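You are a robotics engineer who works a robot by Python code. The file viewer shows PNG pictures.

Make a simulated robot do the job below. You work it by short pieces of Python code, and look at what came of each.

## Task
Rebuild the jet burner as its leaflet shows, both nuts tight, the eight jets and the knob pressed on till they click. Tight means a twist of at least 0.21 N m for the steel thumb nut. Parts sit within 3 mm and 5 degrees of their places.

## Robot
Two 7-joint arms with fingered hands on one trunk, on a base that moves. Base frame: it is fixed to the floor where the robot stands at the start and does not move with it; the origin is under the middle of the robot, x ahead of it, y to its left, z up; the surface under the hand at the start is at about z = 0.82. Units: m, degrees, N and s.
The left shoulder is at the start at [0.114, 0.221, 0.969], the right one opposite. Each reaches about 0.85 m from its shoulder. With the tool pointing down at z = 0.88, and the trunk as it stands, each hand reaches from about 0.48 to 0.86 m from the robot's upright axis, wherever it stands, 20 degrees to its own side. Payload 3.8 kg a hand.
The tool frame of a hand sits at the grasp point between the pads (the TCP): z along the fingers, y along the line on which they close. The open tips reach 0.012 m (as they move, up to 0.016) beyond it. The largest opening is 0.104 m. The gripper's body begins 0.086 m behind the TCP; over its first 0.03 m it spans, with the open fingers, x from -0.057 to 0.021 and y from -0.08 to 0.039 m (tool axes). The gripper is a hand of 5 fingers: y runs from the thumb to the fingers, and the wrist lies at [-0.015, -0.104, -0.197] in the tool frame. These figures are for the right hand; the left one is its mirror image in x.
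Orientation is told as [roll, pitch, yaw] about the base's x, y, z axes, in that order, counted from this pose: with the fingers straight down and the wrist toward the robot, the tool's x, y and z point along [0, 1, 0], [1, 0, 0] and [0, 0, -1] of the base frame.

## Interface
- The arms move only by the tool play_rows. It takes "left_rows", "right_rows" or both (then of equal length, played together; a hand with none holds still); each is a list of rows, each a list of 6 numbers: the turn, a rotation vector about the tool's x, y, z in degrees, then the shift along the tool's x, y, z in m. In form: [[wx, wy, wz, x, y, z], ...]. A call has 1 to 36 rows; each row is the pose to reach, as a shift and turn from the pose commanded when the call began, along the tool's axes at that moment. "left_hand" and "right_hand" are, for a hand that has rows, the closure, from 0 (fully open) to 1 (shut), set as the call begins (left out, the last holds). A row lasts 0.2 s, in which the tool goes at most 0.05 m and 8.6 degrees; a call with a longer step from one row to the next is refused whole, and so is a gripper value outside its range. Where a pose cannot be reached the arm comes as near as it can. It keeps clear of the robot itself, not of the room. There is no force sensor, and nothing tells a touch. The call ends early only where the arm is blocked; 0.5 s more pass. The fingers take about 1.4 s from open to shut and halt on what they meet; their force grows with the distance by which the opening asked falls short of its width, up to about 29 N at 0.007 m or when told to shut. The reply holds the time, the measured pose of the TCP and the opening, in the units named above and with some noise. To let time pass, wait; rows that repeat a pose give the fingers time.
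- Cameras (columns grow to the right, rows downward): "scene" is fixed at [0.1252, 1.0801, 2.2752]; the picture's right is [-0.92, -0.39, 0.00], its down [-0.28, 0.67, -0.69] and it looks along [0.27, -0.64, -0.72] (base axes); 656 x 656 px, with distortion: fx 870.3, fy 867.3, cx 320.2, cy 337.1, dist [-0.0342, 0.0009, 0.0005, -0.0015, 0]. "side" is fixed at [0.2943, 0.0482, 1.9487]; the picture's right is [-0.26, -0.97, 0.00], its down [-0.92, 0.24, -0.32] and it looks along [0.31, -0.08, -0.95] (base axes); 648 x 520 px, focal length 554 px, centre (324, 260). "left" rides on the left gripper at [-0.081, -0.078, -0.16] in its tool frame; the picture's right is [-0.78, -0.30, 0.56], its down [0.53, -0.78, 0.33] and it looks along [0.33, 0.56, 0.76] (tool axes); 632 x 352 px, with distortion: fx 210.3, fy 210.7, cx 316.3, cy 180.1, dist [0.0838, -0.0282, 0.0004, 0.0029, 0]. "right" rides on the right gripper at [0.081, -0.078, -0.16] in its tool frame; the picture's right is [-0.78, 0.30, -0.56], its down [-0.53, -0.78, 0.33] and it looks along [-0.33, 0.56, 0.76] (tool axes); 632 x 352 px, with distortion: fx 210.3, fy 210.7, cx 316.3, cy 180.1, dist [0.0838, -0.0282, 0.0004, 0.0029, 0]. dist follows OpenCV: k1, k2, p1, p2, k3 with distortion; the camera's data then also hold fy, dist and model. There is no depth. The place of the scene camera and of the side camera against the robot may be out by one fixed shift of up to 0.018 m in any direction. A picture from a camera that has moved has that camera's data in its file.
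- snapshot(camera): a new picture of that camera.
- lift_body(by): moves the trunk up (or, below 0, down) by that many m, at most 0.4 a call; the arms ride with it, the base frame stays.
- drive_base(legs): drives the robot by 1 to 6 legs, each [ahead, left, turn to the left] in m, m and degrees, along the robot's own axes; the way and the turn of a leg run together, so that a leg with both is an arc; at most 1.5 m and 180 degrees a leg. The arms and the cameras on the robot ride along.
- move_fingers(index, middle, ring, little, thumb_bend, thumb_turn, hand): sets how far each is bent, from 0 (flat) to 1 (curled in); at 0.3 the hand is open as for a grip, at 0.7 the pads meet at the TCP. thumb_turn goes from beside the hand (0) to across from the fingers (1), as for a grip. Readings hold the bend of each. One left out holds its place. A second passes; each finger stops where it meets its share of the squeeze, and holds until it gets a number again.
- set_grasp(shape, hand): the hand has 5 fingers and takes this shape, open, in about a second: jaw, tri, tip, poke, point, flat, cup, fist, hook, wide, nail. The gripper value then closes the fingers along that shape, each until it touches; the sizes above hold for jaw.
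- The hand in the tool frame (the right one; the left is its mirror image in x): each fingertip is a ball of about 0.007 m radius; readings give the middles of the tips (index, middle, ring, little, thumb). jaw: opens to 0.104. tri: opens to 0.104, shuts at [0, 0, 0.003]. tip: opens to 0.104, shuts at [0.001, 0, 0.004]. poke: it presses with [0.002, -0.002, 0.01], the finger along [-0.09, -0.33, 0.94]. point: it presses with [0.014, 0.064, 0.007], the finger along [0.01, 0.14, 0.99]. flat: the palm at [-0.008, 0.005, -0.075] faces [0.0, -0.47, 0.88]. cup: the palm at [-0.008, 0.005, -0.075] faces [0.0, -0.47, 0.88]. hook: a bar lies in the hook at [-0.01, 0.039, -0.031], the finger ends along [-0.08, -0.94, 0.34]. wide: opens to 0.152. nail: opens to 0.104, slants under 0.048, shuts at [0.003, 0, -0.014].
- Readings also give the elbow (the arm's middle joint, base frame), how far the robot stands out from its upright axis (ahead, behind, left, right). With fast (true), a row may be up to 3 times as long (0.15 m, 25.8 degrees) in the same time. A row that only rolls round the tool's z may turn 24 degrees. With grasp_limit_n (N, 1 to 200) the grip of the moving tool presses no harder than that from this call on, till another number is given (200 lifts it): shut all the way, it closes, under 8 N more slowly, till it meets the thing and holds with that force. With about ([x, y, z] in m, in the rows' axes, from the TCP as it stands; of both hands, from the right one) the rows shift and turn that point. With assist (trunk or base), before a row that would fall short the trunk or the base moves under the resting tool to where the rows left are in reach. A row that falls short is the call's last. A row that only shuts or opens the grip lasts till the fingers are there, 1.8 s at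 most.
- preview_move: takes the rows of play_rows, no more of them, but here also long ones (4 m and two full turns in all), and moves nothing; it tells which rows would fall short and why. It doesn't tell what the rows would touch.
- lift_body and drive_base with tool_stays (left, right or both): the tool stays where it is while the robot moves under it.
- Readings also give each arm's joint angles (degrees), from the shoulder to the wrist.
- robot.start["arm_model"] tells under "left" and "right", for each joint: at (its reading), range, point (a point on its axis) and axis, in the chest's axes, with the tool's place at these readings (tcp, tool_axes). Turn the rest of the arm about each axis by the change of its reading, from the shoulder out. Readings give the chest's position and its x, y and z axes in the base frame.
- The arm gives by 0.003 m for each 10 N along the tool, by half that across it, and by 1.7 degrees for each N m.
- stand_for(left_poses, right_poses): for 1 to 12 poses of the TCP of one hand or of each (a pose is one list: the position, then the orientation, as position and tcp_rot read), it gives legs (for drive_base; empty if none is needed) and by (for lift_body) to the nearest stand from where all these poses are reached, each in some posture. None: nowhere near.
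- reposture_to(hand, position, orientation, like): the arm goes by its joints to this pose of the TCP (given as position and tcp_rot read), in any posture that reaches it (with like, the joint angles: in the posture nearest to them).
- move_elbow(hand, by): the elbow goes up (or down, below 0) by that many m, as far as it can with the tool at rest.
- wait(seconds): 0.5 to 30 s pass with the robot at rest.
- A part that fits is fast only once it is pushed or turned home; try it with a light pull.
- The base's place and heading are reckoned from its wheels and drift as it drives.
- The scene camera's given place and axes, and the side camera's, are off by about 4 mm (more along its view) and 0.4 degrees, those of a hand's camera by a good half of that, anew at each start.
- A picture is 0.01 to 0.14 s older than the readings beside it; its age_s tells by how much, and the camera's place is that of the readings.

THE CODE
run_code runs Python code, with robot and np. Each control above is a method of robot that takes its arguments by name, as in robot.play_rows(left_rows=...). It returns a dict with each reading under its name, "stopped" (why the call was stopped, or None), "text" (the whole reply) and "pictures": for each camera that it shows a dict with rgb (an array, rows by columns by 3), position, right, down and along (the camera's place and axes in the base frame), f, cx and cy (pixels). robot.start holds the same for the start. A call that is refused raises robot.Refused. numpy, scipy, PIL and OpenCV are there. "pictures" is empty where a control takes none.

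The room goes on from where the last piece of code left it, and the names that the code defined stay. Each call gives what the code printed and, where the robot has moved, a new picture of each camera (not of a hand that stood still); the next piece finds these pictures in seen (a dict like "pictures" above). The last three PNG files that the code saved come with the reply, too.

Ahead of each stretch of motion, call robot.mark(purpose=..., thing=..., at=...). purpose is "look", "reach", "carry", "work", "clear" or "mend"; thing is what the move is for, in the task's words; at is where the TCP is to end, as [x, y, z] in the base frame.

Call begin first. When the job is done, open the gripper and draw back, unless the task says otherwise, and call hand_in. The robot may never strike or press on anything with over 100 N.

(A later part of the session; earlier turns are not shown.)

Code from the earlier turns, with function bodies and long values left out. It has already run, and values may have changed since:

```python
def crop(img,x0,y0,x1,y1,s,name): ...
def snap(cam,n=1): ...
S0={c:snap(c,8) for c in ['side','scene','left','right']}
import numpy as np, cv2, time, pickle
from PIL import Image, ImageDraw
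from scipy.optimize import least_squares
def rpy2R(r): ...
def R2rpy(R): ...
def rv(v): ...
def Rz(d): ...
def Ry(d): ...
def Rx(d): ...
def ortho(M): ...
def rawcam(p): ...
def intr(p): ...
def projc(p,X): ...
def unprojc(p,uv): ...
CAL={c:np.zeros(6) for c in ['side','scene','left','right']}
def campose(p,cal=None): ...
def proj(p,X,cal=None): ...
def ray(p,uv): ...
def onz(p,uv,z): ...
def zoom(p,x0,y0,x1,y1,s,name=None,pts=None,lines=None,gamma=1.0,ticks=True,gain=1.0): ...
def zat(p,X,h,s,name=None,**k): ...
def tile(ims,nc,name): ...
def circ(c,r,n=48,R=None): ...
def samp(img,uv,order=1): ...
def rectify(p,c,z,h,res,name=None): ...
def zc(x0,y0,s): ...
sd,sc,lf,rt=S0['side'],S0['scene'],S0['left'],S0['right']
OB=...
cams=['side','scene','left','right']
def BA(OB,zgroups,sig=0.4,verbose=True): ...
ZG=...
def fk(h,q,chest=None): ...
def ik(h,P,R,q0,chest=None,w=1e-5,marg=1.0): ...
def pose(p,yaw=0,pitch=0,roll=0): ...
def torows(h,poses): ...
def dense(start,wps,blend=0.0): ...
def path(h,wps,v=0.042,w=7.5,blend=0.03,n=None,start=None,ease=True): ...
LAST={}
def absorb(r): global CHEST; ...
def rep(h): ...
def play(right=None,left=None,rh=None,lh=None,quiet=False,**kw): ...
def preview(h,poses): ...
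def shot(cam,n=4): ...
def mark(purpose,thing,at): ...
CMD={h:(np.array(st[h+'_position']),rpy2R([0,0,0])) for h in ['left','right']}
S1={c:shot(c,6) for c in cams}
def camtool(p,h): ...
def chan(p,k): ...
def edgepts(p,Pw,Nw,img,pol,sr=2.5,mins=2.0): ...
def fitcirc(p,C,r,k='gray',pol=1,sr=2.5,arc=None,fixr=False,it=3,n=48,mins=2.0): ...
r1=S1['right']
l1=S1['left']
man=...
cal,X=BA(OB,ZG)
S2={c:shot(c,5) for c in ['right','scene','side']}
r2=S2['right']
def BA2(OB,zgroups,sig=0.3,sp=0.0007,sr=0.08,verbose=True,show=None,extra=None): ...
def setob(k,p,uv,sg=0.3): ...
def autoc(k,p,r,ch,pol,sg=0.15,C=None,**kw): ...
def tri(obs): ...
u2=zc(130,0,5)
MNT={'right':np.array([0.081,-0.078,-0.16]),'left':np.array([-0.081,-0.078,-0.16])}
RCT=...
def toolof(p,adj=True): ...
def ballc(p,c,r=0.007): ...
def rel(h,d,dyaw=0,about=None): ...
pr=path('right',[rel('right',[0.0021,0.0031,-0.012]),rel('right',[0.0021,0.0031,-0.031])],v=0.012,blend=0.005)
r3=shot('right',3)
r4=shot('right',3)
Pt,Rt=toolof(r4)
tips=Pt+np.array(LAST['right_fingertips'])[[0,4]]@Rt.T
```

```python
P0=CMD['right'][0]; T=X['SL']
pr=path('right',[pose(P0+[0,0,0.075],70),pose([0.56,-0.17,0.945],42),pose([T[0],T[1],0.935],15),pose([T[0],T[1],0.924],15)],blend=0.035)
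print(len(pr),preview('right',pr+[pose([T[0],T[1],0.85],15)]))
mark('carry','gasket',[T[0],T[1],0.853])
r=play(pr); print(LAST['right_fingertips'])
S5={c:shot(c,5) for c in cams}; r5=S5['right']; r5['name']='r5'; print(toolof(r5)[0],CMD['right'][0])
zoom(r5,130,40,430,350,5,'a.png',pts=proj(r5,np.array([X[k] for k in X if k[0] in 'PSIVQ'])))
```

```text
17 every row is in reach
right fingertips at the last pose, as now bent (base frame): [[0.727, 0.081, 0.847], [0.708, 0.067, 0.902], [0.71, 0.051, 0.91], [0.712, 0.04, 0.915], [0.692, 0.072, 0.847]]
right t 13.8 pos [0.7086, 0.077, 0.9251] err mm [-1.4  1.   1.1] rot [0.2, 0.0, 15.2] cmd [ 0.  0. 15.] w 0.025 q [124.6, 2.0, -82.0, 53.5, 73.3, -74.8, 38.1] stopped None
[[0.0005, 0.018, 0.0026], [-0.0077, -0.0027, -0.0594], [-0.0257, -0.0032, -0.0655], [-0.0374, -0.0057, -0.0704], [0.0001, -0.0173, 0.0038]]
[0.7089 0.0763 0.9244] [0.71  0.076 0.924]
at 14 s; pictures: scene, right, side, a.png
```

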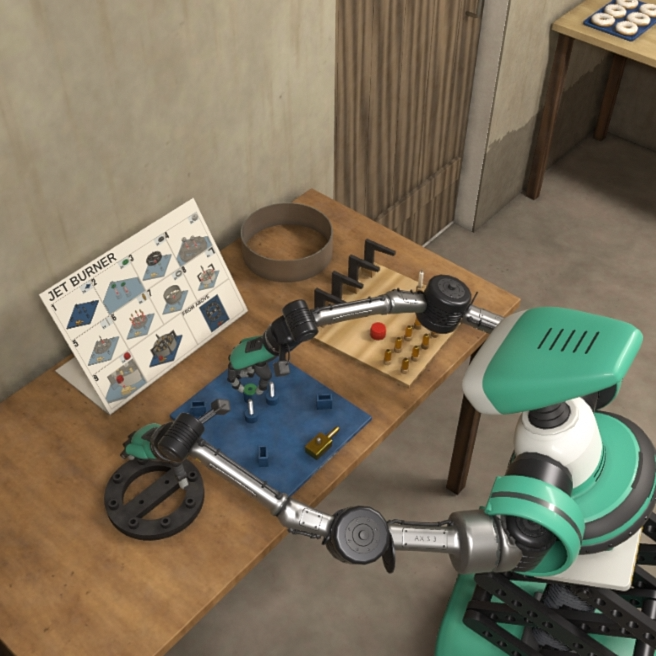

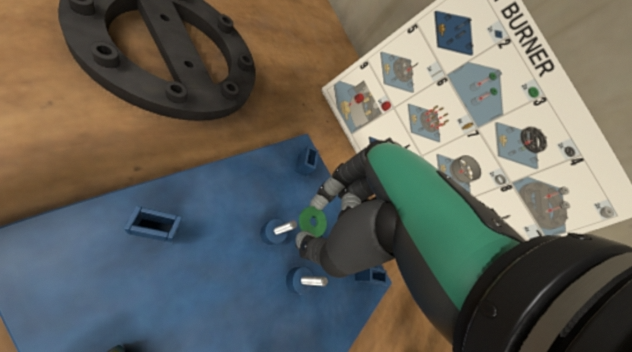

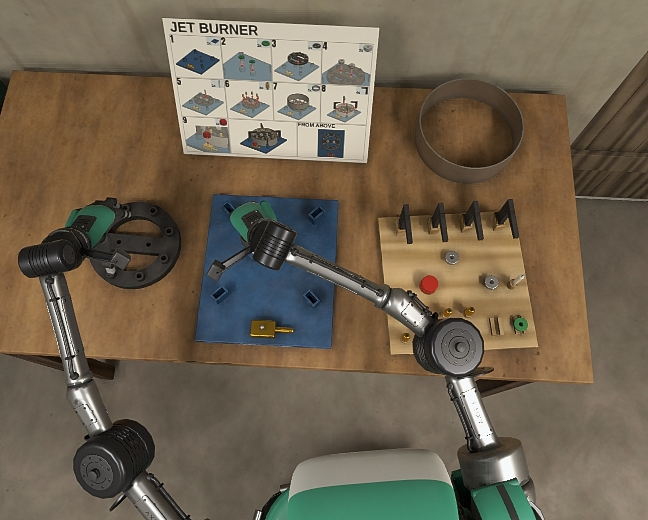

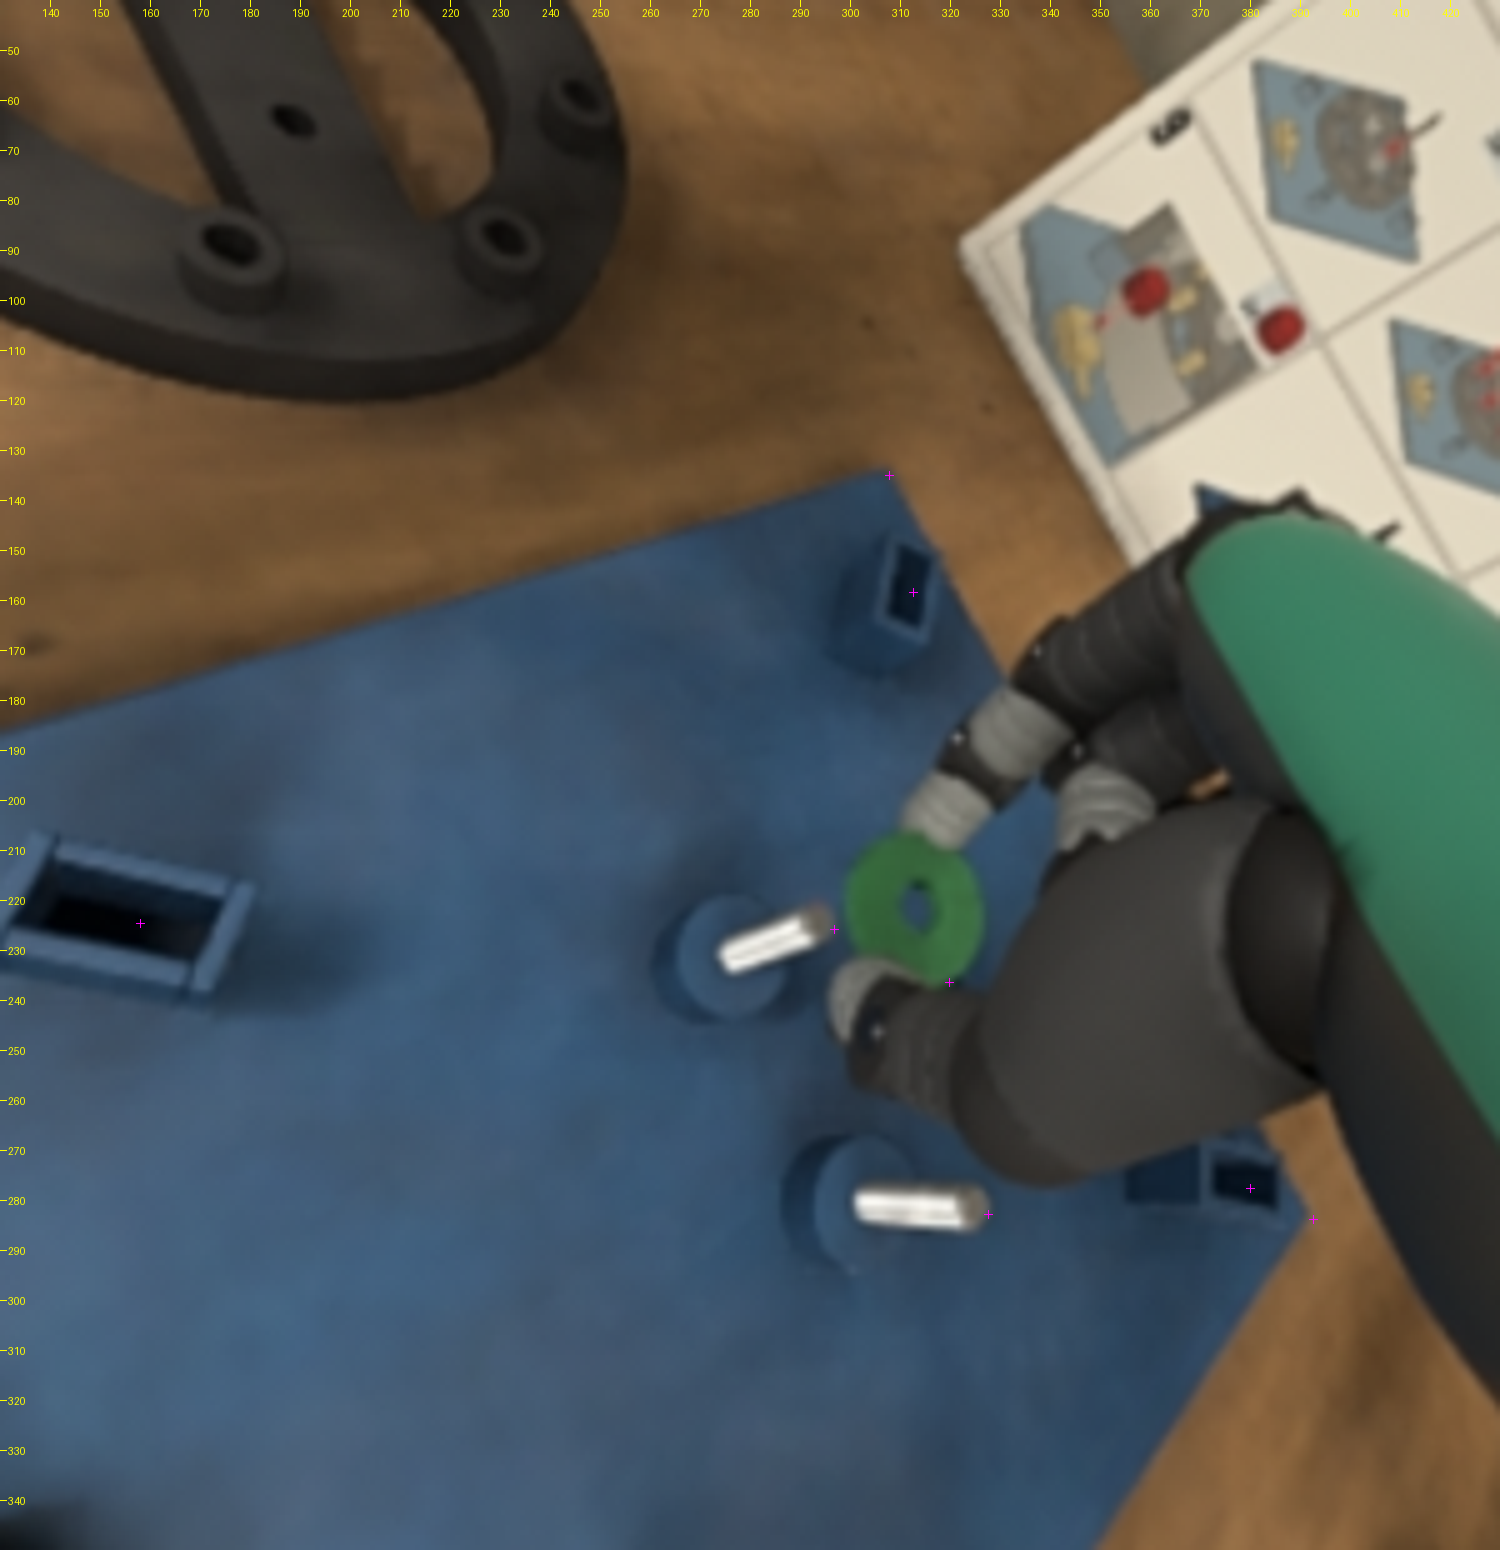

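```python
lib6=r'''
def fseg(a,b,out,n):
    a,b=np.array(a,float),np.array(b,float); s=(np.arange(n)+.5)/n; t=(b-a)/np.linalg.norm(b-a)
    return a+s[:,None]*(b-a),np.tile(t,(n,1)),np.tile(np.array(out,float),(n,1))
def farc(c,r,n,a0=0,a1=360):
    a=np.radians(a0+(np.arange(n)+.5)/n*(a1-a0)); e=np.stack([np.cos(a),np.sin(a),0*a],-1)
    return np.array(c,float)+r*e,np.stack([-e[:,1],e[:,0],0*a],-1),e
def fsil(c,r,z0,z1,cam,n):
    d=cam[:2]-np.array(c[:2]); D=np.linalg.norm(d); a=np.arctan2(d[1],d[0]); b=np.arccos(min(r/D,.99)); o=[]
    for s in(1,-1):
        e=np.array([np.cos(a+s*b),np.sin(a+s*b),0]); q=np.array([c[0],c[1],0])+r*e
        o.append(fseg(q+[0,0,z0],q+[0,0,z1],e,n))
    return [np.vstack(v) for v in zip(*o)]
def frect(c,ang,L,W,nl,nw,inset=0.0012):
    e=np.array([np.cos(ang),np.sin(ang),0]); g=np.array([-e[1],e[0],0]); c=np.array(c,float); o=[]
    for s in(1,-1):
        o.append(fseg(c+s*W/2*g-(L/2-inset)*e,c+s*W/2*g+(L/2-inset)*e,s*g,nl)); o.append(fseg(c+s*L/2*e-(W/2-inset)*g,c+s*L/2*e+(W/2-inset)*g,s*e,nw))
    return [np.vstack(v) for v in zip(*o)]
def plate_feats(M,cam):
    F={}; xf,xn,hw,th=M['xf'],M['xn'],M['hw'],M['th']
    F['e_far']=(*fseg([xf,-hw,0],[xf,hw,0],[1,0,0],24),'blue',-1)
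    z=-th if cam[0]<-xn else 0; F['e_near']=(*fseg([-xn,-hw,z],[-xn,hw,z],[-1,0,0],24),'blue',-1)
    for s,n_ in((1,'e_left'),(-1,'e_right')):
        z=-th if s*cam[1]>hw else 0; F[n_]=(*fseg([-xn,s*hw,z],[xf,s*hw,z],[0,s,0],28),'blue',-1)
    for s,n_ in((1,'L'),(-1,'R')):
        c=[0,s*M['sy'],M['bh']]
        F['stud'+n_]=(*fsil(c,M['sr'],M['bh']+0.008,M['sh']-0.008,cam,8),'blue',1)
        F['studtop'+n_]=(*fsil(c,M['sr'],M['sh']-0.016,M['sh']-0.007,cam,4),'blue',1)
        a=np.degrees(np.arctan2(cam[1]-c[1],cam[0]-c[0]))
        F['boss'+n_]=(*farc(c,M['br'],12,a-70,a+70),'gray',-1)
        F['bossb'+n_]=(*farc([0,c[1],0],M['br'],12,a-70,a+70),'gray',1)
    F['ign']=(*farc([M['ix'],0,M['ih']],M['ir'],16),'gray',1)
    for a,n_ in((45,'fl'),(-45,'fr'),(135,'nl'),(-135,'nr')):
        a=np.radians(a); F['slot'+n_]=(*frect([M['qr']*np.cos(a),M['qr']*np.sin(a),M['qh']],a,M['ql'],M['qw'],7,3,0.002),'gray',1)
    return F
def objT(M): return np.array([M['x'],M['y'],M['z']]),Rz(M['yaw'])@Ry(M.get('ry',0))@Rx(M.get('rx',0))
def o2w(M,P): t,R=objT(M); return np.array(P)@R.T+t
HM={'right':np.array([[290,150],[330,150],[365,132],[400,135],[530,225],[632,225],[632,352],[420,352],[385,275],[345,292],[285,275],[285,230],[305,195],[305,150]])}
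HM['right']=np.array([[322,165],[368,132],[400,135],[530,225],[632,225],[632,352],[420,352],[385,272],[345,284],[292,262],[290,225],[297,200]])
HM['left']=np.stack([632-HM['right'][:,0],HM['right'][:,1]],-1)
def inpoly(poly,u): return np.array([cv2.pointPolygonTest(np.array(poly,np.float32),(float(a),float(b)),False)>=0 for a,b in u])
def extract(p,ff,M,only=None,skip=(),sr=2.5,mins=1.5):
    t,R=objT(M); ct,cR=campose(p); F=ff(M,R.T@(ct-t)); out={}
    for k,(P,T,O,ch,pol) in F.items():
        if (only is not None and not any(k.startswith(o) for o in only)) or any(k.startswith(o) for o in skip): continue
        Pw=P@R.T+t; Pc=(Pw-ct)@cR; good=(Pc[:,2]>0.03)&(np.hypot(Pc[:,0],Pc[:,1])<1.75*Pc[:,2])
        if not good.any(): continue
        if 'ch' not in p: p['ch']={}
        if ch not in p['ch']: p['ch'][ch]=chan(p,ch)
        E,n,ok,gm=edgepts(p,Pw,(T@R.T*1e-4,O@R.T*1e-4),p['ch'][ch],pol,sr,mins); ok&=good
        for poly in p.get('masks',[HM[p['cam']]] if p['cam'] in HM else []): ok&=~inpoly(poly,np.nan_to_num(E))
        if ok.sum()>=2: out[k]=(E[ok],n[ok],ok)
    return out
def eres(p,ff,M,ed,ct,cR):
    t,R=objT(M); F=ff(M,R.T@(ct-t))
    if not ed: return np.zeros(0)
    P=np.vstack([F[k][0][ed[k][2]] for k in ed]); E=np.vstack([ed[k][0] for k in ed]); n=np.vstack([ed[k][1] for k in ed])
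    return ((projc(p,(P@R.T+t-ct)@cR)-E)*n).sum(1)
def rob(e,c=1.0): return np.sign(e)*np.sqrt(c*c*np.log1p(e*e/(c*c)))
def overlay(p,ff,M,ed=None):
    t,R=objT(M); ct,cR=campose(p); F=ff(M,R.T@(ct-t)); P=np.vstack([v[0] for v in F.values()])@R.T+t
    P=P[((P-ct)@cR)[:,2]>0.03]; return proj(p,P)
def dots(im,x0,y0,s,pts,col):
    d=ImageDraw.Draw(im)
    for q in pts:
        a,b=(q[0]-x0)*s,(q[1]-y0)*s
        if abs(a)<5000 and abs(b)<5000: d.ellipse([a-1.5,b-1.5,a+1.5,b+1.5],fill=col)
    return im
def showfit(p,items,box,s,name=None,gamma=0.75):
    box=[int(round(v)) for v in box]; im=zoom(p,*box,s,gamma=gamma)
    for ff,M,ed in items:
        dots(im,box[0],box[1],s,overlay(p,ff,M),(255,0,255))
        if ed: dots(im,box[0],box[1],s,np.vstack([v[0] for v in ed.values()]),(0,255,0))
    if name: im.save(name)
    return im
def fitobj(p_list,ff,M,free,prior=None,it=3,sr=3.0,sig=0.4,verbose=True,**kw):
    """fit object parameters with the cameras fixed"""
    M=dict(M); M0=dict(M); sc_=np.array([0.3 if k in('yaw','rx','ry') else 0.001 for k in free])
    for i in range(it):
        eds=[extract(p,ff,M,sr=sr if i==0 else min(sr,1.8),**kw) for p in p_list]; cp=[campose(p) for p in p_list]; x0=np.array([M[k] for k in free])
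        def f(x):
            m=dict(M); m.update(zip(free,x0+x*sc_)); r=[rob(eres(p,ff,m,e,*c)/sig) for p,e,c in zip(p_list,eds,cp)]
            r.append(np.array([(m[k]-M0[k])/(prior or {}).get(k,20*s) for k,s in zip(free,sc_)])); return np.concatenate(r)
        s=least_squares(f,np.zeros(len(free))); M.update(zip(free,x0+s.x*sc_))
    sdv=np.sqrt(np.diag(np.linalg.inv(s.jac.T@s.jac)))*sc_
    if verbose: print({k:(round(float(M[k]),4),round(float(v),4)) for k,v in zip(free,sdv)},'n',len(s.fun),'med',round(float(np.median(np.abs(s.fun)))*sig,2))
    return M,eds
def pnp(p,items,it=3,sr=3.0,sig=0.4,sp=0.0012,srot=0.1,verbose=True,pts=None):
    """items: (ff,M,kw); sets p['adj']"""
    p.setdefault('adj',np.zeros(6)); t0,R0_=campose({k:v for k,v in p.items() if k!='adj'})
    for i in range(it):
        eds=[extract(p,ff,M,sr=sr if i==0 else min(sr,1.8),**kw) for ff,M,kw in items]
        def f(x):
            a=x*1e-3; t,R=t0+a[:3],rv(a[3:])@R0_
            r=[rob(eres(p,ff,M,e,t,R)/sig) for (ff,M,kw),e in zip(items,eds)]+[a[:3]/sp,a[3:]/np.radians(srot)]
            if pts: r+=[rob((projc(p,(np.array(P)-t)@R)-uv)/sg) for P,uv,sg in pts]
            return np.concatenate(r)
        s=least_squares(f,p['adj']*1e3); p['adj']=s.x*1e-3
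    if verbose: print('pnp',p['cam'],np.round(s.x[:3],2),np.round(np.degrees(s.x[3:]*1e-3),2),'n',len(s.fun),'med',round(float(np.median(np.abs(s.fun)))*sig,2))
    return eds
'''
exec(lib6); open('lib6.py','w').write(lib6)
c=(X['SL']+X['SR'])/2
PM=dict(x=c[0],y=c[1],z=0.830,yaw=-17.9,xf=0.1375,xn=0.19,hw=0.139,th=0.008,sy=0.032,bh=0.016,br=0.013,sr=0.004,sh=0.062,ix=0.04,ih=0.030,ir=0.0048,qr=0.1325,qh=0.032,ql=0.028,qw=0.0105)
t,R=objT(PM)
for k in X:
    if k[0] in 'PSIVQ': print(k,R.T@(X[k]-t))
sd1,sc1=S1['side'],S1['scene']
sc1['masks']=[np.array([[160,380],[240,390],[235,420],[215,440],[300,490],[290,520],[160,470]])]
lf['masks']=[np.array([[0,130],[290,135],[320,160],[318,200],[325,255],[362,280],[362,310],[0,352]])]
l1['masks']=lf['masks']
PM,eds=fitobj([sd1,sc1,lf,l1,r5,rt],plate_feats,PM,[k for k in PM if k!='sh'])
showfit(r5,[(plate_feats,PM,eds[4])],(100,110,420,352),4.5,'a.png')
showfit(l1,[(plate_feats,PM,eds[3])],(380,0,632,300),4.5,'b.png')
showfit(lf,[(plate_feats,PM,eds[2])],(300,90,500,280),6,'c.png')
```

```text
P_fl [0.1373 0.1389 0.    ]
P_fr [ 0.1388 -0.1389  0.    ]
P_nl [-0.1897  0.1385  0.    ]
P_nr [-0.1893 -0.1389  0.    ]
SL [0.0001 0.0318 0.0633]
SR [-0.0001 -0.0318  0.0633]
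IS [0.0403 0.0003 0.0302]
V [-0.1614  0.0002  0.0382]
Q_fl [0.0924 0.0941 0.0322]
Q_fr [ 0.0926 -0.094   0.0322]
Q_nr [-0.0958 -0.0944  0.0322]
Q_nl [-0.0941  0.0934  0.0322]
{'x': (0.6997, 0.0), 'y': (0.0464, 0.0), 'z': (0.8306, 0.0002), 'yaw': (-17.7849, 0.0173), 'xf': (0.1392, 0.0002), 'xn': (0.1899, 0.0001), 'hw': (0.1398, 0.0001), 'th': (0.0067, 0.0004), 'sy': (0.032, 0.0001), 'bh': (0.0182, 0.0002), 'br': (0.0133, 0.0001), 'sr': (0.0045, 0.0), 'ix': (0.0409, 0.0002), 'ih': (0.0294, 0.0003), 'ir': (0.005, 0.0001), 'qr': (0.1331, 0.0001), 'qh': (0.0309, 0.0002), 'ql': (0.0248, 0.0002), 'qw': (0.0108, 0.0001)} n 1343 med 0.19
at 14 s; pictures: a.png, b.png, c.png
```

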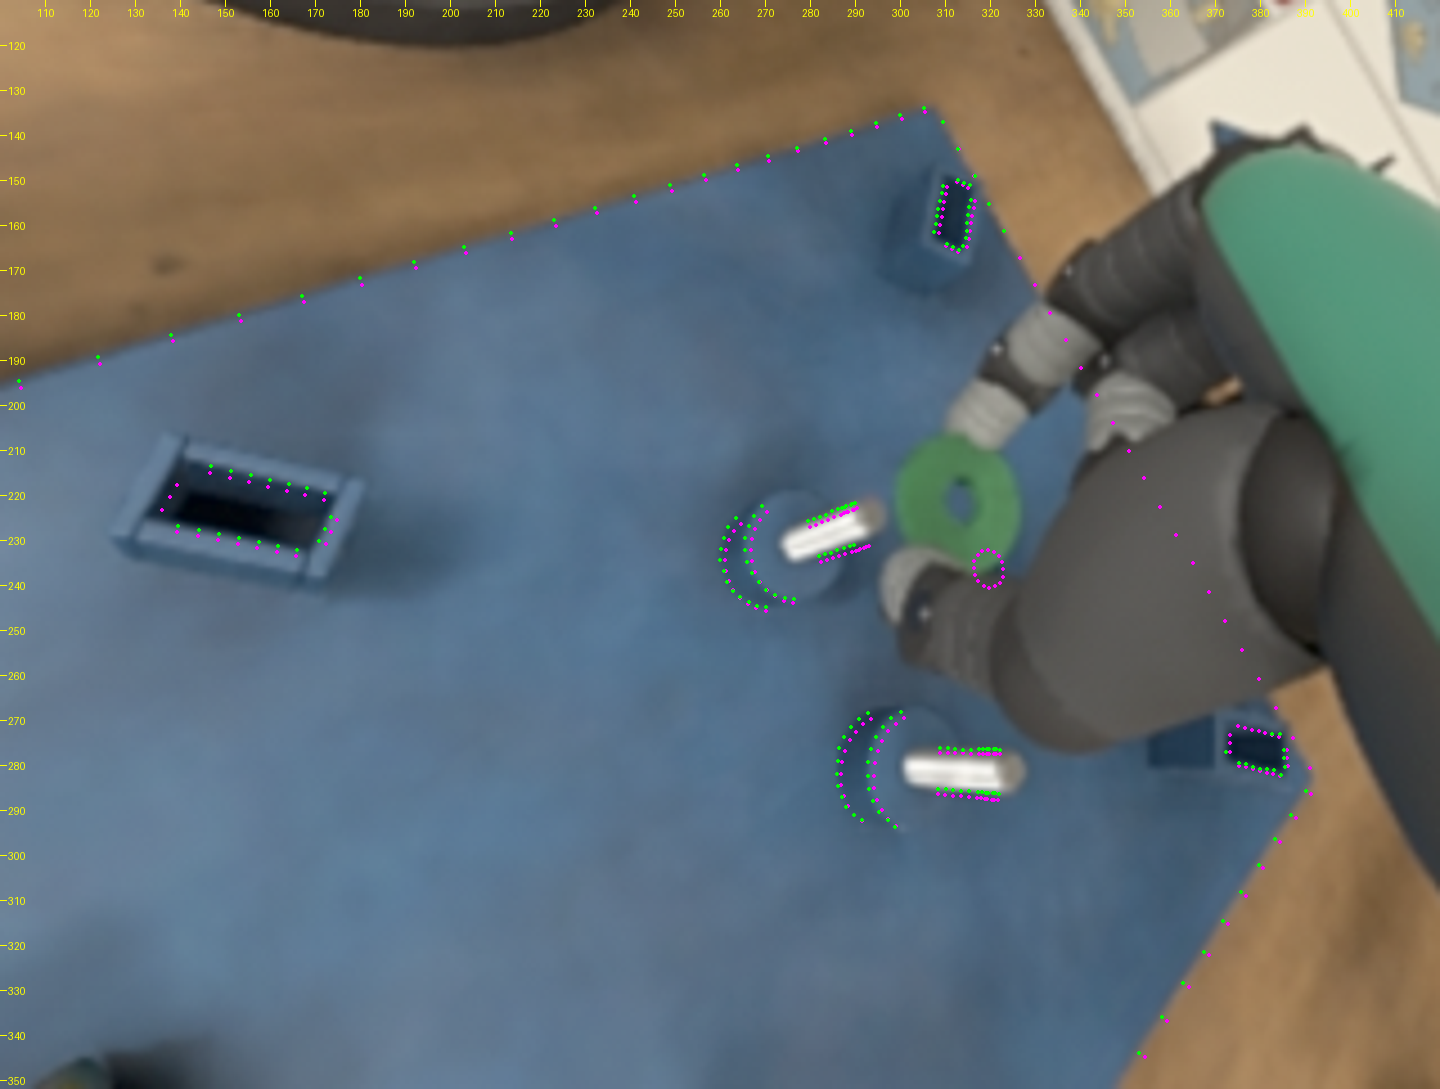

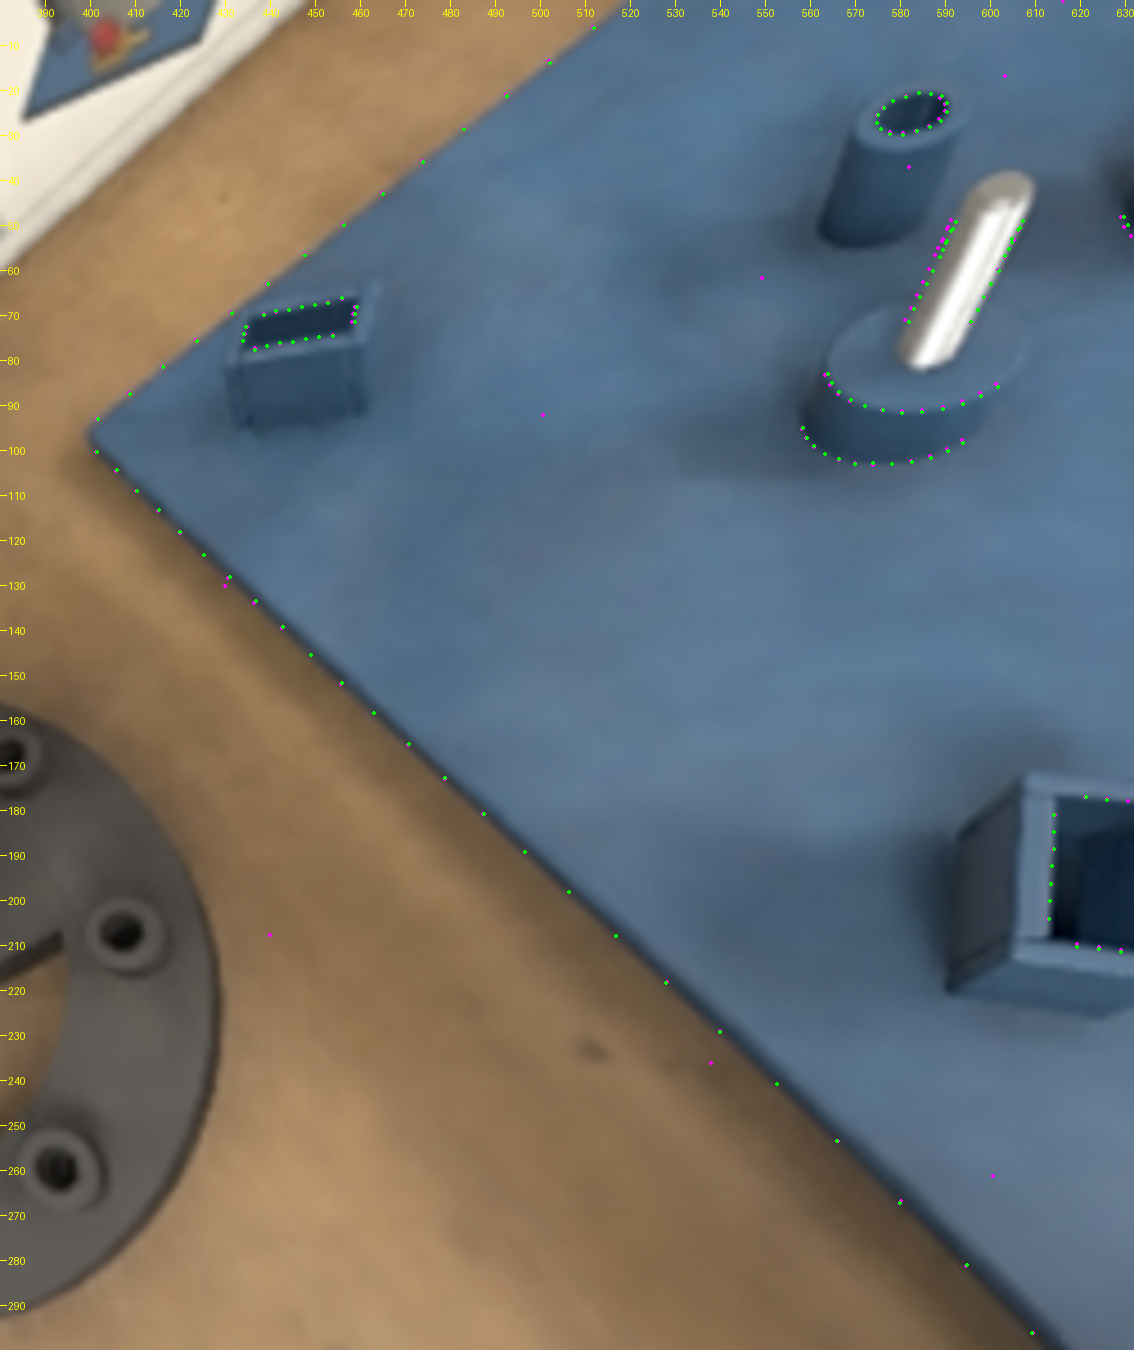

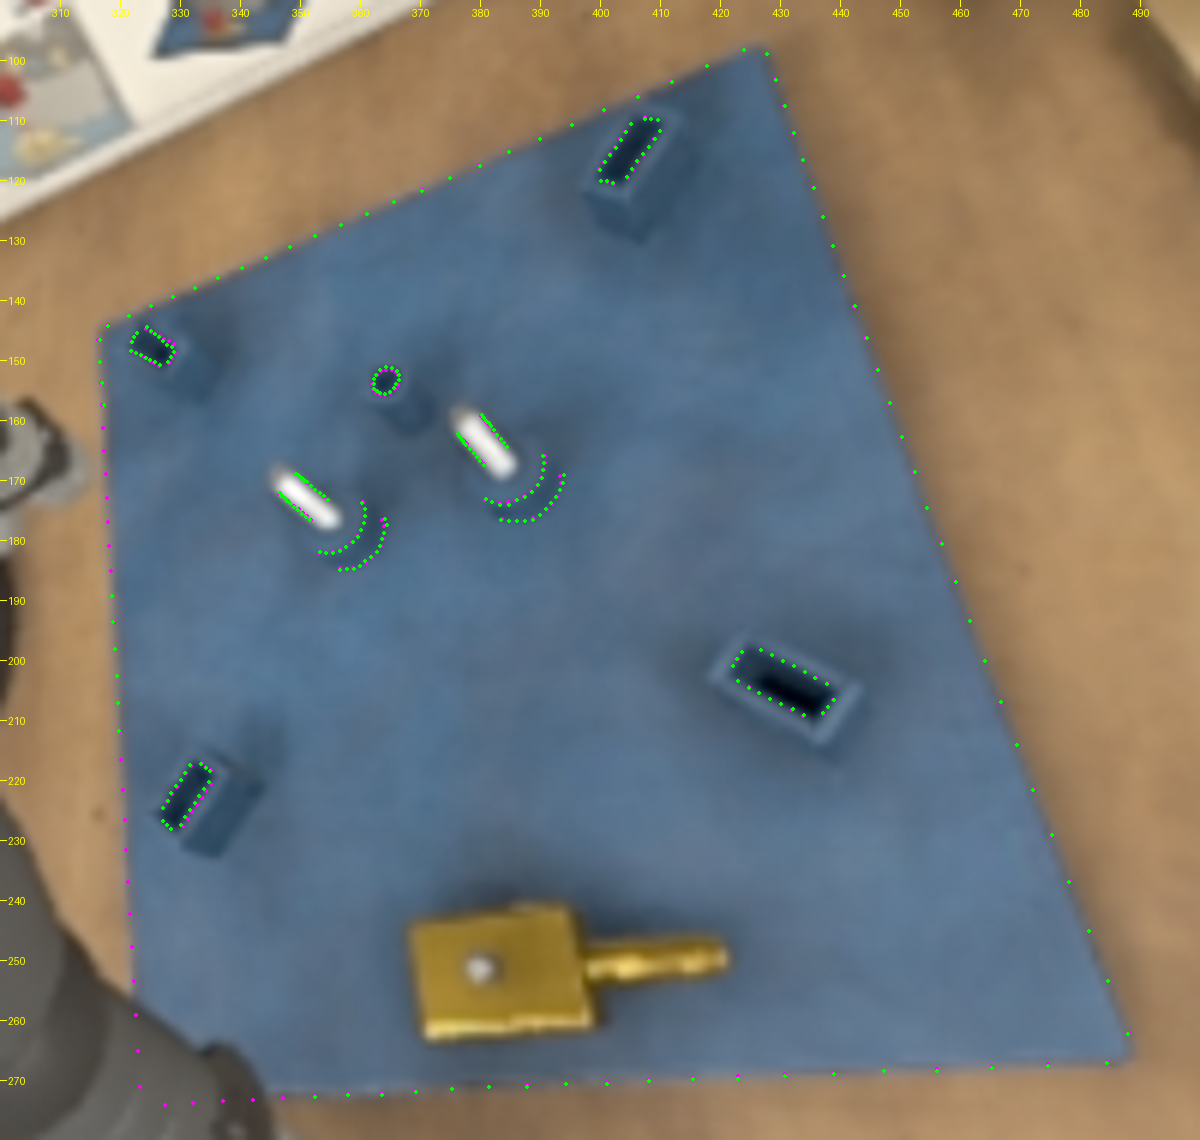

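```python
lib7=r'''
def gn(blocks,x0,it=8,eps=1e-3):
    x=x0.copy(); n=len(x)
    for k in range(it):
        H=np.zeros((n,n)); g=np.zeros(n); cost=0
        for fn,idx,robust in blocks:
            r=fn(x)
            if len(r)==0: continue
            J=np.zeros((len(r),len(idx)))
            for j,i in enumerate(idx):
                x[i]+=eps; J[:,j]=(fn(x)-r)/eps; x[i]-=eps
            w=1/(1+(r/robust)**2) if robust else np.ones(len(r))
            H[np.ix_(idx,idx)]+=J.T@(J*w[:,None]); g[idx]+=J.T@(r*w); cost+=(r*r*w).sum()
        d=np.linalg.solve(H+1e-9*np.eye(n),-g); x+=d
        if np.abs(d).max()<0.01: break
    return x,np.sqrt(np.diag(np.linalg.inv(H+1e-9*np.eye(n)))),cost
def BA3(objs,views,zgroups,sp=0.001,srot=0.08,sig=0.5,outer=2,show=(),ties=None):
    """objs: name->(ff,M,free); views: list of (pic,objname,kw). mm / mrad units"""
    keys=[k for k in OB if len(OB[k])>=2]
    pics={id(o[0]):o[0] for k in keys for o in OB[k]}; pics.update({id(v[0]):v[0] for v in views}); pics=list(pics.values())
    Rs={c:rawcam(S0[c])[1] for c in cams}
    for it in range(outer):
        x0=[]; 
        def add(v): i=len(x0); x0.extend(v); return list(range(i,len(x0)))
        ish=add(SH*1e3); ic={}
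        for c in cams:
            v=CAL[c].copy()
            if c in('side','scene'): v[:3]-=Rs[c].T@SH
            ic[c]=add(v*1e3)
        ia={id(p):add(p.get('adj',np.zeros(6))*1e3) for p in pics if p['cam'] in MNT}
        ix={k:add((X[k] if k in X else tri(OB[k])[0])*1e3) for k in keys}
        us=lambda k: 0.05 if k in('yaw','rx','ry') else 1e-3
        io={n_:add([M[k]/us(k) for k in free]) for n_,(ff,M,free) in objs.items()}
        def getM(n_,x):
            ff,M,free=objs[n_]; m=dict(M); m.update({k:x[i]*us(k) for k,i in zip(free,io[n_])}); return m
        def getcal(c,x):
            v=x[ic[c]]*1e-3
            if c in('side','scene'): v[:3]+=Rs[c].T@x[ish]*1e-3
            return v
        def cp(p,x,raw):
            t,R=raw; v=getcal(p['cam'],x); t=t+R@v[:3]; R=R@rv(v[3:])
            if id(p) in ia: a=x[ia[id(p)]]*1e-3; t=t+a[:3]; R=rv(a[3:])@R
            return t,R
        cidx=lambda p: ic[p['cam']]+(ia[id(p)] if id(p) in ia else ish)
        B=[(lambda x:x[ish]/10,ish,0)]
        for c in cams:
            s=np.array([3,3,6,5,5,5.]) if c in('side','scene') else np.array([1.8,1.8,3,3.5,3.5,3.5]); B.append((lambda x,c=c,s=s:x[ic[c]]/s,ic[c],0))
        for p in pics:
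            raw=rawcam(p)
            if id(p) in ia:
                s=np.array([sp*1e3]*3+[np.radians(srot)*1e3]*3); B.append((lambda x,i=ia[id(p)],s=s:x[i]/s,ia[id(p)],0))
            oo=[(k,o) for k in keys for o in OB[k] if o[0] is p]
            if oo:
                ii=np.array([ix[k] for k,o in oo]); uv=np.array([o[1] for k,o in oo]); sg=np.array([o[2] if len(o)>2 else 0.35 for k,o in oo])[:,None]
                def f(x,p=p,raw=raw,ii=ii,uv=uv,sg=sg):
                    t,R=cp(p,x,raw); return ((projc(p,(x[ii]*1e-3-t)@R)-uv)/sg).ravel()
                B.append((f,cidx(p)+list(ii.ravel()),2.0))
        for g in zgroups:
            ii=[ix[k][2] for k in g if k in ix]
            if len(ii)>1: B.append((lambda x,ii=ii:(x[ii]-x[ii].mean())/0.1,ii,0))
        EDS={}
        for p,n_,kw in views:
            ff,M,free=objs[n_]; ed=extract(p,ff,M,sr=2.5 if it==0 else 1.6,**kw); EDS[(id(p),n_)]=ed
            def f(x,p=p,raw=rawcam(p),ed=ed,ff=ff,n_=n_): return eres(p,ff,getM(n_,x),ed,*cp(p,x,raw))/sig
            B.append((f,cidx(p)+io[n_],1.0))
        for n_ in objs:
            if io[n_]: B.append((lambda x,i=io[n_],v=np.array(x0)[io[n_]]:(x[i]-v)/10,io[n_],0))
        x,sdv,cost=gn(B,np.array(x0,float))
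        SH[:]=x[ish]*1e-3
        for c in cams: CAL[c]=getcal(c,x)
        for p in pics:
            if id(p) in ia: p['adj']=x[ia[id(p)]]*1e-3
        for k in keys: X[k]=x[ix[k]]*1e-3
        for n_ in objs: objs[n_][1].update(getM(n_,x))
    print('cost',round(cost),'shift',SH*1e3)
    for c in cams: print(c,np.round(x[ic[c]][:3],1),np.round(np.degrees(x[ic[c]][3:]*1e-3),2),'sd',np.round(sdv[ic[c]][:3],1))
    for p in pics:
        if id(p) in ia: print(' pic',p.get('name'),np.round(p['adj'][:3]*1e3,2),np.round(np.degrees(p['adj'][3:]),2))
    for n_,(ff,M,free) in objs.items(): print(n_,{k:round(float(M[k]),4) for k in free})
    for k in show: print(k,X[k])
    return EDS
'''
exec(lib7); open('lib7.py','w').write(lib7)
SH=np.array([0.0017,-0.0138,0.0031])
# drop hand-picked plate points now covered by edges
for k in ['P_fl','P_fr','P_nl','P_nr','SL','SR','Q_fl','Q_fr','Q_nr','Q_nl','IS']: OB.pop(k,None)
u5=zc(130,40,5)
setob('RH2',r5,u5(292,121)); setob('RH1',r5,(163.8,17.5),1.0)
r5['masks']=[np.array([[322,165],[368,132],[400,135],[530,225],[632,225],[632,352],[420,352],[385,266],[345,280],[296,258],[294,232],[300,200]])]
# jets' tops: use the hand-picked centres in r1 (the edge fit was pulled by highlights)
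for i in range(1,9): setob('J%d'%i,r1,man['J%d'%i],0.25)
for k,u in {'J5':(996,403),'J6':(975,521),'J7':(941,656),'J8':(902,817),'J1':(1123,502),'J2':(1108,620),'J3':(1089,751)}.items(): setob(k,r2,u2(*u),0.4)
objs={'plate':(plate_feats,PM,[k for k in PM if k!='sh'])}
views=[(p,'plate',{}) for p in [sd1,sc1,lf,l1,r5,rt]]+[(r2,'plate',dict(only=['e_right','e_near','slotnr']))]
t0=time.time(); EDS=BA3(objs,views,ZG,show=['G1','G2','N1','N2','J1','J8','V','RH1','RH2','K','T_nl']); print(time.time()-t0)
```

```text
cost 204 shift [  2.8711 -10.5016   7.0004]
side [ 1.8 -1.8  1.5] [0.16 0.04 0.02] sd [2.6 2.5 3.9]
scene [ 0.4  0.8 -5.6] [-0.07 -0.1  -0.1 ] sd [2.5 2.6 4. ]
left [ 0.9  0.8 -0.8] [ 0.08 -0.01 -0.12] sd [1.3 1.2 1.6]
right [ 0.7 -1.2  1.8] [-0.06 -0.1  -0.03] sd [1.1 0.9 1.5]
 pic r0 [0.71 0.05 0.47] [-0.05 -0.02  0.04]
 pic r1 [-0.57  0.49 -0.04] [ 0.06 -0.01  0.06]
 pic r2 [-0.23  0.39 -0.13] [-0.05  0.02 -0.12]
 pic l0 [-0.22 -0.22 -0.41] [-0.02 -0.04 -0.04]
 pic l1 [-0.06  0.13  0.25] [0.01 0.01 0.05]
 pic r5 [ 0.33 -0.74 -0.21] [-0.01 -0.03  0.02]
plate {'x': 0.7004, 'y': 0.0471, 'z': 0.8308, 'yaw': -17.862, 'xf': 0.1395, 'xn': 0.1896, 'hw': 0.1397, 'th': 0.0088, 'sy': 0.032, 'bh': 0.0179, 'br': 0.0134, 'sr': 0.0043, 'ix': 0.0413, 'ih': 0.0289, 'ir': 0.0051, 'qr': 0.1333, 'qh': 0.0308, 'ql': 0.025, 'qw': 0.011}
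G1 [ 0.4333 -0.3657  0.8429]
G2 [ 0.4235 -0.4128  0.843 ]
N1 [ 0.5947 -0.3229  0.8472]
N2 [ 0.5222 -0.385   0.8472]
J1 [ 0.5009 -0.185   0.8716]
J8 [ 0.4297 -0.3086  0.8716]
V [0.5474 0.0962 0.8673]
RH1 [0.8125 0.3539 0.84  ]
RH2 [0.7902 0.2937 0.84  ]
K [ 0.5503 -0.2574  0.8548]
T_nl [ 0.4338 -0.1415  0.832 ]
6.223334312438965
at 14 s; pictures: none, as the robot has not moved
```

```python
def disc_feats(M,cam):
    a=np.degrees(np.arctan2(cam[1],cam[0])); h=M['t']/2
    return {'near':(*farc([0,0,-h],M['r'],20,a-85,a+85),'green',-1),'far':(*farc([0,0,h],M['r'],20,a+95,a+265),'green',-1),
            'hnear':(*farc([0,0,h],M['hr'],8,a-60,a+60),'green',1),'hfar':(*farc([0,0,-h],M['hr'],8,a+120,a+240),'green',1)}
Pt,Rt=toolof(r5); print('tool',Pt,R2rpy(Rt),'cmd',CMD['right'][0])
SLw=o2w(PM,[0,PM['sy'],0.062]); SRw=o2w(PM,[0,-PM['sy'],0.062]); print(SLw,SRw)
sc5=S5['scene']
def fingmask(p,tips,grow=1.25):
    return [ballc(p,c,0.007*grow) for c in tips]
tips=Pt+np.array(LAST['right_fingertips'])[[0,4]]@Rt.T
q5=dict(r5); q5['masks']=fingmask(r5,tips)+[np.array([[300,232],[330,236],[330,250],[300,250]])]
GM=dict(x=Pt[0],y=Pt[1],z=Pt[2]-0.0012,yaw=0,rx=0,ry=0,r=0.014,t=0.003,hr=0.0046)
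g,e=fitobj([q5],disc_feats,GM,['x','y','r','hr','t']); 
g,e=fitobj([q5],disc_feats,g,['x','y','rx','ry','hr']); 
g2,e2=fitobj([q5,sc5],disc_feats,g,['x','y','z','rx','ry'],skip=['h']); 
tile([showfit(q5,[(disc_feats,g,e[0])],(285,195,345,255),12),showfit(sc5,[(disc_feats,g2,e2[1])],(225,370,285,430),12)],2,'a.png')
```

```text
tool [0.7093 0.0756 0.9242] [ 0.2738  0.0057 15.3606] cmd [0.71  0.076 0.924]
[0.7102 0.0776 0.8928] [0.6906 0.0167 0.8928]
{'x': (0.7104, 0.0001), 'y': (0.0736, 0.0001), 'r': (0.014, 0.0002), 'hr': (0.0044, 0.0003), 't': (0.0033, 0.0009)} n 44 med 0.09
{'x': (0.7104, 0.0001), 'y': (0.0736, 0.0001), 'rx': (0.6437, 1.3013), 'ry': (-0.8557, 1.7078), 'hr': (0.0044, 0.0001)} n 44 med 0.1
{'x': (0.7098, 0.0004), 'y': (0.0736, 0.0003), 'z': (0.9231, 0.0006), 'rx': (-0.3844, 1.353), 'ry': (-1.527, 1.777)} n 68 med 0.11
at 14 s; pictures: a.png
```

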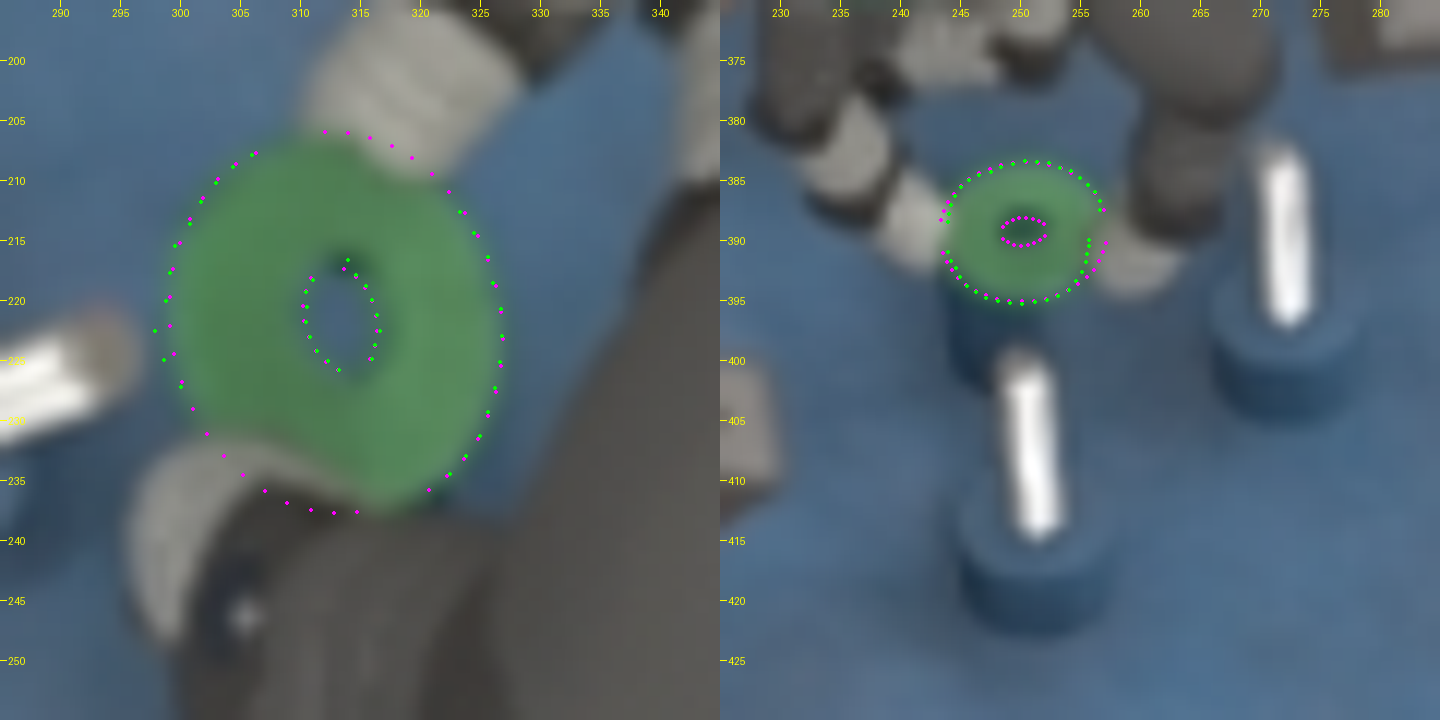

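```python
pr=path('right',[rel('right',[0.0,0.004,-0.012]),rel('right',[0.0,0.004,-0.026])],v=0.012,blend=0.005)
r=play(pr)
HMr=r5['masks'][0]; HM['right']=HMr; HM['left']=np.stack([632-HMr[:,0],HMr[:,1]],-1)
def gasket_look(name,z_t=0.0012,skip=()):
    p=shot('right',4); p['name']=name; s=shot('scene',4)
    p['masks']=[HMr,proj(p,circ(toolof(p)[0],0.018))]
    ed=pnp(p,[(plate_feats,PM,dict(skip=skip))])
    Pt,Rt=toolof(p); print('tool',Pt,'cmd',CMD['right'][0],'d',np.round((Pt-CMD['right'][0])*1e3,1))
    tips=Pt+np.array(LAST['right_fingertips'])[[0,4]]@Rt.T
    q=dict(p); q['masks']=fingmask(p,tips)+[np.array([[300,232],[330,236],[330,250],[300,250]])]
    g,e=fitobj([q],disc_feats,dict(GM,x=Pt[0],y=Pt[1],z=Pt[2]-z_t,hr=0.0044),['x','y'],skip=['h'])
    g2,e2=fitobj([q,s],disc_feats,g,['x','y','z','rx','ry'],skip=['h'])
    u=proj(s,Pt)
    tile([showfit(q,[(disc_feats,g,e[0]),(plate_feats,PM,ed[0])],(275,190,345,260),10),showfit(s,[(disc_feats,g2,e2[1])],(u[0]-35,u[1]-35,u[0]+35,u[1]+35),10)],2,'a.png')
    return p,g,g2
r6,g,g2=gasket_look('r6',skip=['studtopL']); print(SLw)
```

```text
right t 14.9 pos [0.7097, 0.0824, 0.8972] err mm [-0.3  2.4 -0.8] rot [0.2, 0.2, 15.2] cmd [ 0.  0. 15.] w 0.025 q [122.1, 2.5, -83.0, 55.8, 71.2, -73.0, 40.2] stopped None
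pnp right [ 0.66 -0.58  0.79] [-0.06 -0.01  0.12] n 154 med 0.1
tool [0.7086 0.0807 0.8973] cmd [0.71  0.08  0.898] d [-1.3  0.7 -0.7]
{'x': (0.7097, 0.0002), 'y': (0.0787, 0.0001)} n 25 med 0.1
{'x': (0.709, 0.0004), 'y': (0.0791, 0.0003), 'z': (0.8973, 0.0006), 'rx': (0.2205, 1.2845), 'ry': (0.3737, 1.5697)} n 68 med 0.14
[0.7102 0.0776 0.8928]
at 15 s; pictures: scene, right, side, a.png
```

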